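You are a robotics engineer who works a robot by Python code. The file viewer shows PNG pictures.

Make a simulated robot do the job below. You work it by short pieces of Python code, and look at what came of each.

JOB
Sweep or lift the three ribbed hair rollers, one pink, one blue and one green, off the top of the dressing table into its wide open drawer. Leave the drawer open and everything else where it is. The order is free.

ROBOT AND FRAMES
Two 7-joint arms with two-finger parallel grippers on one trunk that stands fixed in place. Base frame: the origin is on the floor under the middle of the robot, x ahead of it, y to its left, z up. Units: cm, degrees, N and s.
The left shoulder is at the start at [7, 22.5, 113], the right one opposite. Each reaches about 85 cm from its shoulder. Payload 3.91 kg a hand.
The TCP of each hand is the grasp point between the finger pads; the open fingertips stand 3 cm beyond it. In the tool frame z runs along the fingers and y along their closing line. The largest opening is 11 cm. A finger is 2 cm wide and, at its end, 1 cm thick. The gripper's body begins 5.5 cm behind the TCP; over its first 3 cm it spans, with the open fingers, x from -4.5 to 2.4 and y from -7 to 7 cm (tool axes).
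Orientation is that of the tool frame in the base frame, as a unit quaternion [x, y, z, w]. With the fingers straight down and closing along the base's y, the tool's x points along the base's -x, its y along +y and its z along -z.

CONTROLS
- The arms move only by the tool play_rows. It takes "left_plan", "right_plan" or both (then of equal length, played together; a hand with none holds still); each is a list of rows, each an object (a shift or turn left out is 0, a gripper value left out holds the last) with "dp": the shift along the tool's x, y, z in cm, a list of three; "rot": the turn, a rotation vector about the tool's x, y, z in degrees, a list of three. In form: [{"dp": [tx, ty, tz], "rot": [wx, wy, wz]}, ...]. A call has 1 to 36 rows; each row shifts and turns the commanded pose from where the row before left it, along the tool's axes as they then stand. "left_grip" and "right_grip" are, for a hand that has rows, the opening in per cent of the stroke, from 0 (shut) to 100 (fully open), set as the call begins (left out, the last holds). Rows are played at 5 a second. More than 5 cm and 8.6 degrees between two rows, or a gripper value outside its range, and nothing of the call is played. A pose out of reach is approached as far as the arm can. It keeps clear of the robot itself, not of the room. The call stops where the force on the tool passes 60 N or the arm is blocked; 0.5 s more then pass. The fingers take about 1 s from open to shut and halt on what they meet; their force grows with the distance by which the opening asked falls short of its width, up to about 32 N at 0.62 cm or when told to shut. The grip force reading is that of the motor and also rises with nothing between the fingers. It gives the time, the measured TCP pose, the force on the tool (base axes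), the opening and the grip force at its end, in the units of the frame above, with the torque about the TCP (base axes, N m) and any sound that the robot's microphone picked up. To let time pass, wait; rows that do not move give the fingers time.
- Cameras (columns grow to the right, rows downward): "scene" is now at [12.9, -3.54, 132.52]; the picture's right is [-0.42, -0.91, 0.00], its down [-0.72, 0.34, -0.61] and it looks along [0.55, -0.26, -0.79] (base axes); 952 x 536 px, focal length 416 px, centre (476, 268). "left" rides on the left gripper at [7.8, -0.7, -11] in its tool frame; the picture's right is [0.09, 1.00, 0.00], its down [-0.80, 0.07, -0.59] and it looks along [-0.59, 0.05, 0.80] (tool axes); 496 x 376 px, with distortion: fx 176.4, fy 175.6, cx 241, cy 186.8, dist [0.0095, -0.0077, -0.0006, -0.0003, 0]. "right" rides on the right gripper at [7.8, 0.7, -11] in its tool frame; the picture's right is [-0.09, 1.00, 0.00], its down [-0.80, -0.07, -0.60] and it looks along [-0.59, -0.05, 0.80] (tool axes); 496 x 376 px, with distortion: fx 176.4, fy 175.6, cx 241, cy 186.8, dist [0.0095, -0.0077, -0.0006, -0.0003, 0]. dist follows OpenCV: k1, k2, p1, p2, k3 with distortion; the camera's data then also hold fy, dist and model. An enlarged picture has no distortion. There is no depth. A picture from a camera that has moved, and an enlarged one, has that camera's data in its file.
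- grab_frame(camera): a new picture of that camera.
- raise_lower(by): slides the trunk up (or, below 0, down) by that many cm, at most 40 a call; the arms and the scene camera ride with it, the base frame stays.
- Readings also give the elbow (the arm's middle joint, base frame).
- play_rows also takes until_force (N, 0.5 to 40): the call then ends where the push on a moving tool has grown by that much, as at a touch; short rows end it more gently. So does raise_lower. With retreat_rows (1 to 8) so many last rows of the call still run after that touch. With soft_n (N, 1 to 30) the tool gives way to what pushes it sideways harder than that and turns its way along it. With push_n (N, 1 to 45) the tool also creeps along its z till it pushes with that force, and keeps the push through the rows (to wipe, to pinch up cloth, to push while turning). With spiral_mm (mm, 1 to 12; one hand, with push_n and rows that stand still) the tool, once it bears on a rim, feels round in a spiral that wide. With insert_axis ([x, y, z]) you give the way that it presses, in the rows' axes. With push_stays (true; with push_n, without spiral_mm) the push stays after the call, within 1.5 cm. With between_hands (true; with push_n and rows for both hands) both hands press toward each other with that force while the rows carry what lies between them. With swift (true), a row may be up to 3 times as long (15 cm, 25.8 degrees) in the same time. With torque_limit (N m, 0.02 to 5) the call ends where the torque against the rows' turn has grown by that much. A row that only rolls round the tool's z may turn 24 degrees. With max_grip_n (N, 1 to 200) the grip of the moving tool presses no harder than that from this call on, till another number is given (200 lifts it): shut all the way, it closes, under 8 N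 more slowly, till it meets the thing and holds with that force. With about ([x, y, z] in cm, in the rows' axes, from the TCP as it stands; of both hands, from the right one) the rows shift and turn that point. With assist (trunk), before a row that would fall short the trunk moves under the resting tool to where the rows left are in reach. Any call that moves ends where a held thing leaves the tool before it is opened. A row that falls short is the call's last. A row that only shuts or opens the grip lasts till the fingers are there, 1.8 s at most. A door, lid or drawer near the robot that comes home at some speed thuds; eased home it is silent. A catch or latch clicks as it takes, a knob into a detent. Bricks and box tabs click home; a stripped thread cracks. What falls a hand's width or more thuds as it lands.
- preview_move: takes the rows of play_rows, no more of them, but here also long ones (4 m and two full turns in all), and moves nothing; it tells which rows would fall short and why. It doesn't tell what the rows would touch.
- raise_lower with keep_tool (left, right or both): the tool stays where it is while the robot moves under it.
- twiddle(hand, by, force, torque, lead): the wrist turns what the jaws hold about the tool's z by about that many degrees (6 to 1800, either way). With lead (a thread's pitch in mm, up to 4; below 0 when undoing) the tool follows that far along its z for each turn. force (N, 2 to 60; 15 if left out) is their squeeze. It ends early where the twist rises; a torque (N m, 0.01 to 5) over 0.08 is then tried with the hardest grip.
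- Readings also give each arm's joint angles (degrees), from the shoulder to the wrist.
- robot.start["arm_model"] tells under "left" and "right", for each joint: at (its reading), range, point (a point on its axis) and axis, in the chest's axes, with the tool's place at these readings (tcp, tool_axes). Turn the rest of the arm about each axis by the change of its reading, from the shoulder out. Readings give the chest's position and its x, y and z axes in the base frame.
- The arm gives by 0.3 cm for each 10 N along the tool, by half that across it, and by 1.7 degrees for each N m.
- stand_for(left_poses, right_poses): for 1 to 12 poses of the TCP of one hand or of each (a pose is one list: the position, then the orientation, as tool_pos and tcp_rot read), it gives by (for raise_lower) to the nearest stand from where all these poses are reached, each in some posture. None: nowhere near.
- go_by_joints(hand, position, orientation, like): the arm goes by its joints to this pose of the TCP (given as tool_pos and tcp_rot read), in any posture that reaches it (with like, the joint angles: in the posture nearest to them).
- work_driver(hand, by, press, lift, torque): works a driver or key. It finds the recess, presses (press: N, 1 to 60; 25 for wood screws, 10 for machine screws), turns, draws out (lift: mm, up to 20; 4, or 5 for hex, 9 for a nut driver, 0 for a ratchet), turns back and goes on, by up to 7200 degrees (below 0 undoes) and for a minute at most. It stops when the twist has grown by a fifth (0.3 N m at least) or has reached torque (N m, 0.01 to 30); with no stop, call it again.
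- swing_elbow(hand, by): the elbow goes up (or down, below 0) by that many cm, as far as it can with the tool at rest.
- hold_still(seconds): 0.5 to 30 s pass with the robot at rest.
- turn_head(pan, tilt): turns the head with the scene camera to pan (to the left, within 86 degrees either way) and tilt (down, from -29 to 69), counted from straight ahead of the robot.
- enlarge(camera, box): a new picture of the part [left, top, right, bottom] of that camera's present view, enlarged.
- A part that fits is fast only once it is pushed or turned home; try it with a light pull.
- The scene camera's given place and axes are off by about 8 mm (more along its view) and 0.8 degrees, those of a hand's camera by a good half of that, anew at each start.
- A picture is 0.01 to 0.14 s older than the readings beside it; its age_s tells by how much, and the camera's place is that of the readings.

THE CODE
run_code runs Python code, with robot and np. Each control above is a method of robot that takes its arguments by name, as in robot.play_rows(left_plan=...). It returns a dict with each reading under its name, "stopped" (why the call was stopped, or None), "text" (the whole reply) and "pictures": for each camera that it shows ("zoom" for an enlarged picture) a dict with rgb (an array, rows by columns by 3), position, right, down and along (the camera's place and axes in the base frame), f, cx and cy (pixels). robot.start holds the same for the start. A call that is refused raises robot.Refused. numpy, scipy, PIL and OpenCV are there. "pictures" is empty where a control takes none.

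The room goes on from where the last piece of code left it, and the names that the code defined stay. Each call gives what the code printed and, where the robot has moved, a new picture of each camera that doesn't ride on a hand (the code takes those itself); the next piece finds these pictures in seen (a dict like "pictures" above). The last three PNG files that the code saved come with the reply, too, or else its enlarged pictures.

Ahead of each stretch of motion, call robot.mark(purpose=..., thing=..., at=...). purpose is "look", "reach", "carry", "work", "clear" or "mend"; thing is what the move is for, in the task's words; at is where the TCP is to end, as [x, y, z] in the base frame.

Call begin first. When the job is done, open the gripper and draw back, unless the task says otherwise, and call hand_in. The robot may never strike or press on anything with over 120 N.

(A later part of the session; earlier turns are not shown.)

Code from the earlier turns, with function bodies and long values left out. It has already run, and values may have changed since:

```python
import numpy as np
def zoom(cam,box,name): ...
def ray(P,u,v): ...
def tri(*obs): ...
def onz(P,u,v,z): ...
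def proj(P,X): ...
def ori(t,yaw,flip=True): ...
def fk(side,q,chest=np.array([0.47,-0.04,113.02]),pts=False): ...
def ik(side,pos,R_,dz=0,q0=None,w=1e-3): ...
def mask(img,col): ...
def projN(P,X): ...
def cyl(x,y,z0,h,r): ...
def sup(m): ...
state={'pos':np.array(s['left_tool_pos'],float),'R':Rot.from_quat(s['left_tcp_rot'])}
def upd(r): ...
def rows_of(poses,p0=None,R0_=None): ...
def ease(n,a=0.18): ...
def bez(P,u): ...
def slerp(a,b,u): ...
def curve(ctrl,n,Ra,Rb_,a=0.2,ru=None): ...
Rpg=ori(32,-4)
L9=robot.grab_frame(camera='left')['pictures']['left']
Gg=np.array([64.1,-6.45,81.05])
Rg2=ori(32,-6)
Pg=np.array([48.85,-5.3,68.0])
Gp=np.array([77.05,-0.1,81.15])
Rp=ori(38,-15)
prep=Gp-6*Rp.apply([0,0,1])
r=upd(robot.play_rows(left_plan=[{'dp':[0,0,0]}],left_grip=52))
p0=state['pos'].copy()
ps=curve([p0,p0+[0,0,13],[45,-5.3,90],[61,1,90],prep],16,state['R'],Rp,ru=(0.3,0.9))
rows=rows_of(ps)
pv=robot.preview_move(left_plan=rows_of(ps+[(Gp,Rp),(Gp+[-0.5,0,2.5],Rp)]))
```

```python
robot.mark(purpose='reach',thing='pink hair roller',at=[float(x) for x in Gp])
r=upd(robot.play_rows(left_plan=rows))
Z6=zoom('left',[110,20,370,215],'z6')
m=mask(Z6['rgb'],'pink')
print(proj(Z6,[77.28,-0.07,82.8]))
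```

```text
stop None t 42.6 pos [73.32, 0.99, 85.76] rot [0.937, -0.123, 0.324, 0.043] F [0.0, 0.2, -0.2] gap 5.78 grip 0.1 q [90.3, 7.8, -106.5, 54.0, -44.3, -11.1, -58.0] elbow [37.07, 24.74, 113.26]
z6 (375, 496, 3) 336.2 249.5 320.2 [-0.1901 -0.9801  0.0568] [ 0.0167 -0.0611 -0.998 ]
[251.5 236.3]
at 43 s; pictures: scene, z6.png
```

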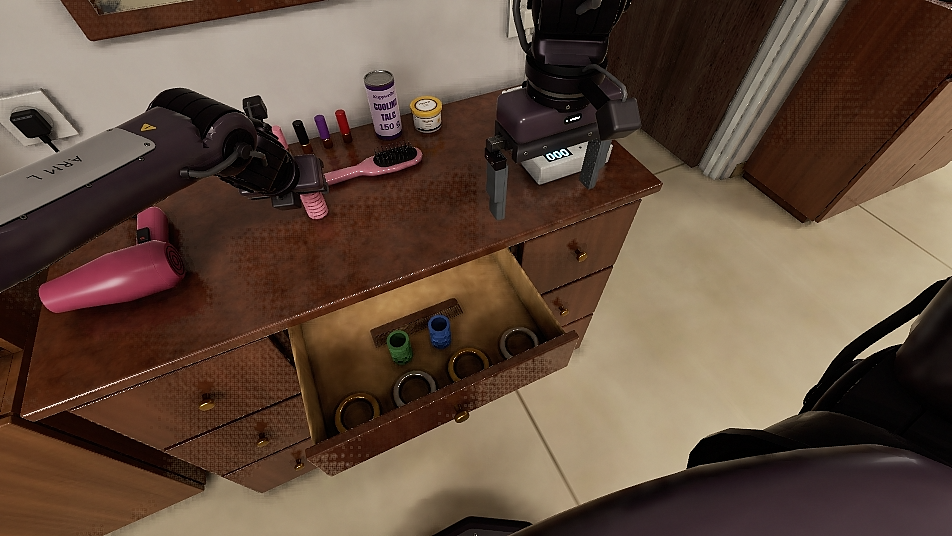

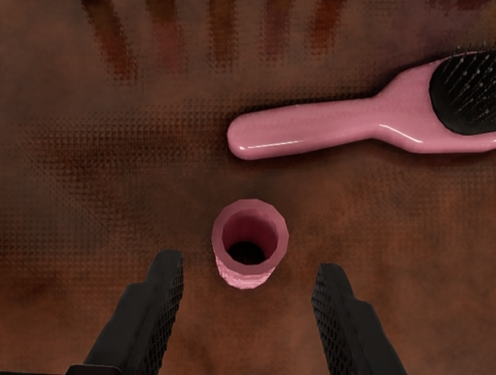

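```python
Gp=np.array([77.1,-0.05,81.1])
p0=state['pos'].copy();Ra=state['R']
rows=rows_of([(p0+(Gp-p0)*u,slerp(Ra,Rp,u)) for u in ease(5,0.3)])
r=upd(robot.play_rows(left_plan=rows,left_grip=60))
if r['stopped'] is None:
    r=upd(robot.play_rows(left_plan=[{'dp':[0,0,0]}],left_grip=0,max_grip_n=22))
Z7=zoom('left',[130,70,350,235],'z7')
Pp=np.array([49.8,1.6,67.9]); Rpp=ori(38,1)
p0=state['pos'].copy()
ps=curve([p0,p0+[-0.5,0,6],[58,1,86],[45,1.6,89],[49.8,1.6,80],Pp+[0,0,1.1]],20,state['R'],Rpp,ru=(0.1,0.7))
print(np.array([p for p,_ in ps]).round(1))
rows=rows_of(ps); pv=robot.preview_move(left_plan=rows); print(pv['text'])
```

```text
5 rows; max 1.54 0.04
stop None t 44.1 pos [77.3, -0.24, 80.98] rot [0.938, -0.122, 0.323, 0.042] F [-0.1, 0.0, -0.3] gap 6.59 grip 0.0 q [82.7, -8.2, -110.2, 22.7, -39.6, 0.2, -66.1] elbow [36.02, 16.56, 108.58]
stop None t 46.5 pos [77.2, -0.15, 81.05] rot [0.937, -0.123, 0.323, 0.047] F [0.4, 0.7, 0.5] gap 3.65 grip 21.7 q [83.2, -6.3, -109.5, 26.0, -39.6, -1.1, -65.6] elbow [36.26, 17.45, 109.02]
z7 (375, 496, 3) 398.8 250.0 264.8 [-0.1905 -0.9799  0.0593] [ 0.0152 -0.0633 -0.9978]
[[77.  -0.1 81.7]
 [76.3 -0.1 82.8]
 [74.6 -0.  83.8]
 [72.3  0.1 84.7]
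 [69.8  0.3 85.2]
 [67.4  0.4 85.6]
 [64.9  0.6 85.8]
 [62.4  0.7 85.9]
 [59.9  0.8 85.9]
 [57.4  1.  85.7]
 [54.9  1.1 85.2]
 [52.6  1.3 84.3]
 [50.7  1.4 82.7]
 [49.7  1.5 80.4]
 [49.4  1.6 78. ]
 [49.4  1.6 75.4]
 [49.6  1.6 72.9]
 [49.7  1.6 71. ]
 [49.8  1.6 69.7]
 [49.8  1.6 69. ]]
20 rows; max 2.51 1.57
every row is in reach
at 47 s; pictures: scene, z7.png
```

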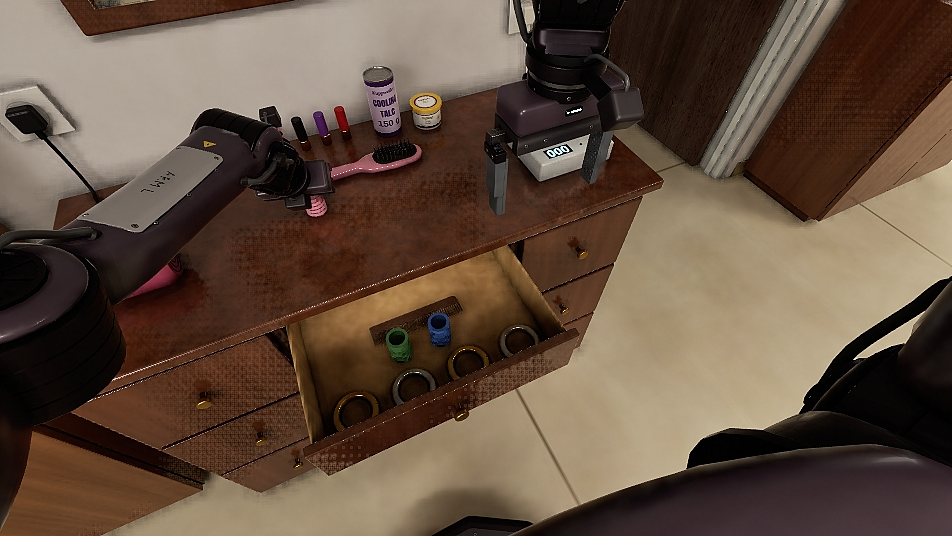

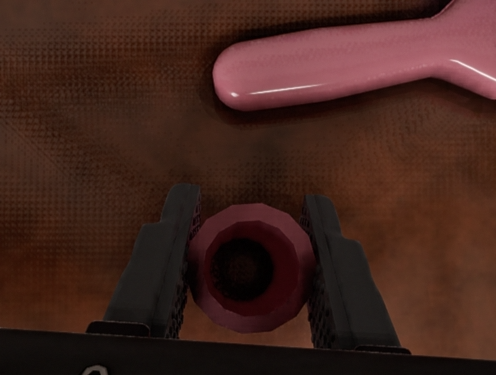

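```python
p0=state['pos'].copy()
ps=curve([p0,p0+[-0.5,0,6],[58,1,86],[45,1.6,89],[49.8,1.6,80],Pp+[0,0,2.4]],20,state['R'],Rpp,ru=(0.1,0.7))
robot.mark(purpose='carry',thing='pink hair roller',at=[float(x) for x in Pp])
r=upd(robot.play_rows(left_plan=rows_of(ps)))
if r['stopped'] is None and r['left_finger_gap']>3.3:
    p0=state['pos'].copy()
    zs=list(np.linspace(p0[2],68.5,5)[1:])+[68.2,67.95,67.75,67.55,67.35,67.15]
    rows=rows_of([(np.array([p0[0],p0[1],z]),state['R']) for z in zs])
    r=upd(robot.play_rows(left_plan=rows,until_force=2.5))
Z8=zoom('left',[60,40,420,310],'z8')
```

```text
20 rows; max 2.44 1.57
stop None t 51.7 pos [49.72, 1.49, 70.32] rot [0.945, 0.01, 0.327, -0.004] F [0.6, -0.8, 0.3] gap 3.65 grip 20.7 q [80.4, 12.3, -117.7, 94.6, -54.1, -49.6, -11.0] elbow [36.34, 27.29, 106.87]
10 rows; max 0.45 0.0
stop stopped in row 9 (left hand): the force on the tool changed by as much as was asked; the commanded pose now lies on the row's line, as far along as the tool got t 54.0 pos [49.72, 1.42, 67.84] rot [0.945, 0.01, 0.327, -0.004] F [0.2, 0.0, 0.5] gap 3.65 grip 21.1 q [78.4, 11.0, -120.4, 91.2, -48.9, -49.8, -13.8] elbow [36.03, 26.31, 105.56]
z8 (375, 496, 3) 241.6 249.1 203.7 [ 0.0886 -0.9947  0.0525] [ 0.0327 -0.0498 -0.9982]
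at 54 s; pictures: scene, z8.png
```

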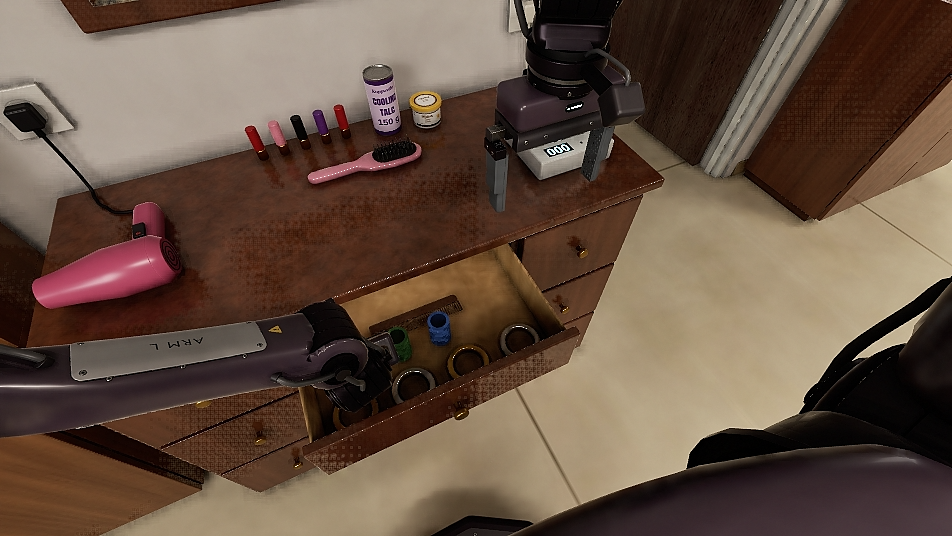

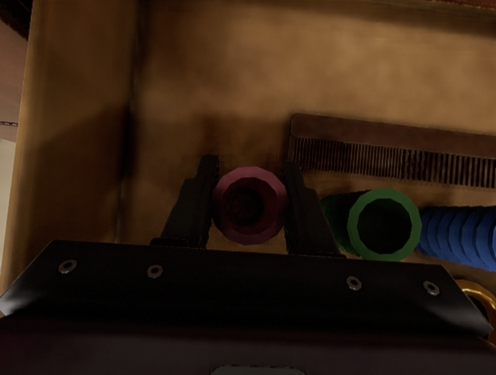

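```python
end=np.array([48.0,15.0,95.0])
robot.mark(purpose='clear',thing='pink hair roller',at=[float(x) for x in end])
r=upd(robot.play_rows(left_plan=[{'dp':[0,0,0]}],left_grip=52))
p0=state['pos'].copy()
ps=curve([p0,p0+[0,0,12],p0+[-1,0,21],end],12,state['R'],ori(30,0),ru=(0.35,1.0))
print(np.array([p for p,_ in ps]).round(1))
rows=rows_of(ps); pv=robot.preview_move(left_plan=rows); print(pv['text'])
if 'every row' in pv['text'] and r['left_finger_gap']>5:
    r=upd(robot.play_rows(left_plan=rows))
ZF=zoom('scene',[270,220,600,480],'zf')
ZT=zoom('scene',[0,40,680,330],'zt')
```

```text
stop None t 55.2 pos [49.67, 1.53, 67.79] rot [0.945, 0.01, 0.327, -0.005] F [0.7, -0.2, -0.3] gap 5.73 grip 0.0 q [78.3, 11.1, -120.3, 91.3, -49.1, -49.9, -13.6] elbow [36.02, 26.42, 105.52]
[[49.7  1.5 68.9]
 [49.6  1.5 71.4]
 [49.6  1.6 74.6]
 [49.4  1.9 77.8]
 [49.3  2.4 81. ]
 [49.1  3.4 84. ]
 [48.8  4.8 86.9]
 [48.6  6.8 89.4]
 [48.4  9.1 91.5]
 [48.2 11.8 93.3]
 [48.1 14.  94.5]
 [48.  15.  95. ]]
12 rows; max 3.2 1.24
every row is in reach
stop None t 58.0 pos [48.12, 14.92, 94.93] rot [0.965, 0.0, 0.261, 0.002] F [0.6, -0.1, -0.7] gap 5.73 grip 0.2 q [122.5, 43.4, -113.1, 125.6, -71.1, -11.2, -9.9] elbow [26.66, 41.92, 124.19]
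zf (536, 952, 3) 858.0 560.5 99.0 [-0.4248 -0.9053  0.0017] [ 0.552  -0.2604 -0.7921]
zt (536, 952, 3) 582.7 666.4 375.2 [-0.4248 -0.9053  0.0017] [ 0.552  -0.2604 -0.7921]
at 58 s; pictures: scene, zf.png, zt.png
```

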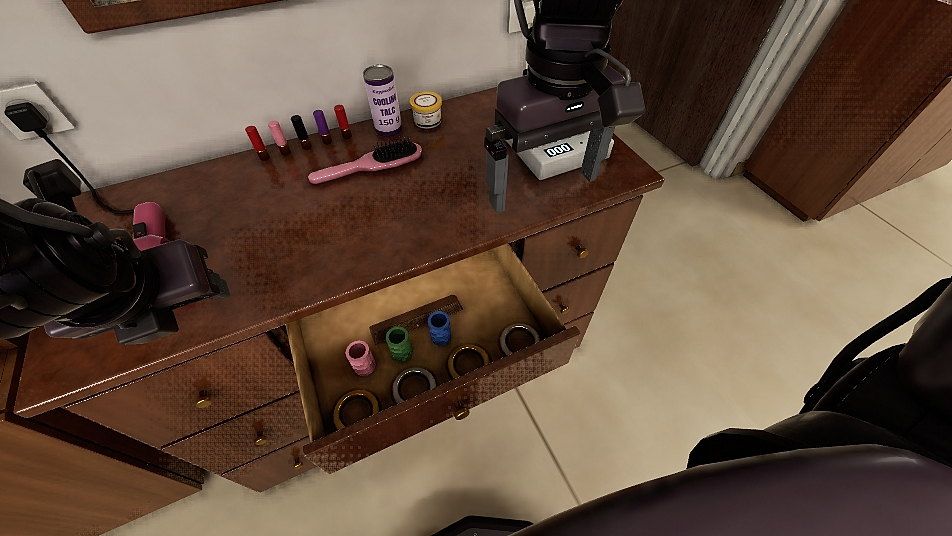

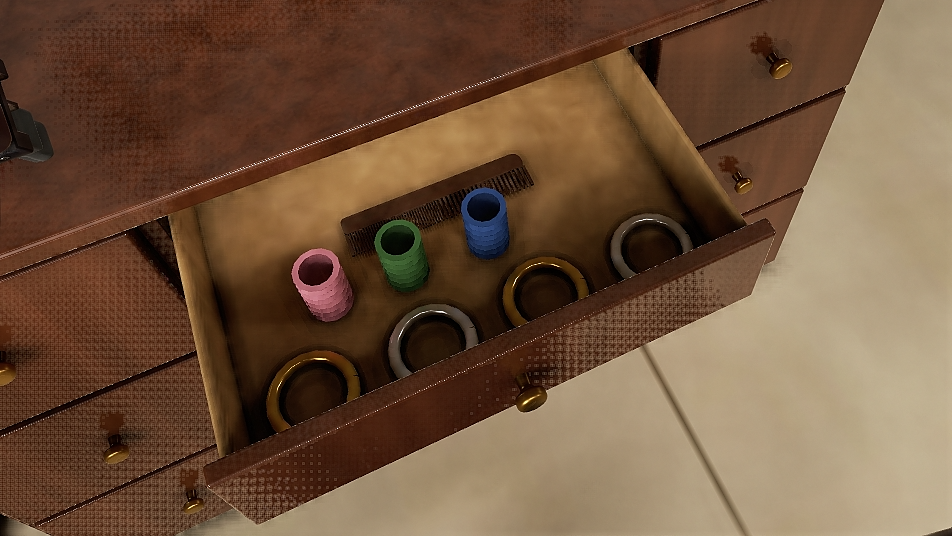

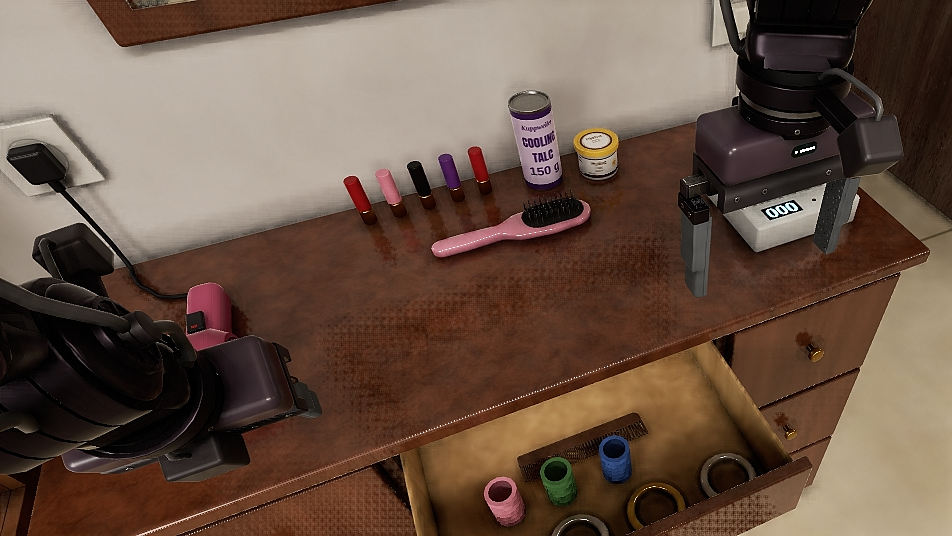

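Request:
hand_in()

```text
Handed in.
```

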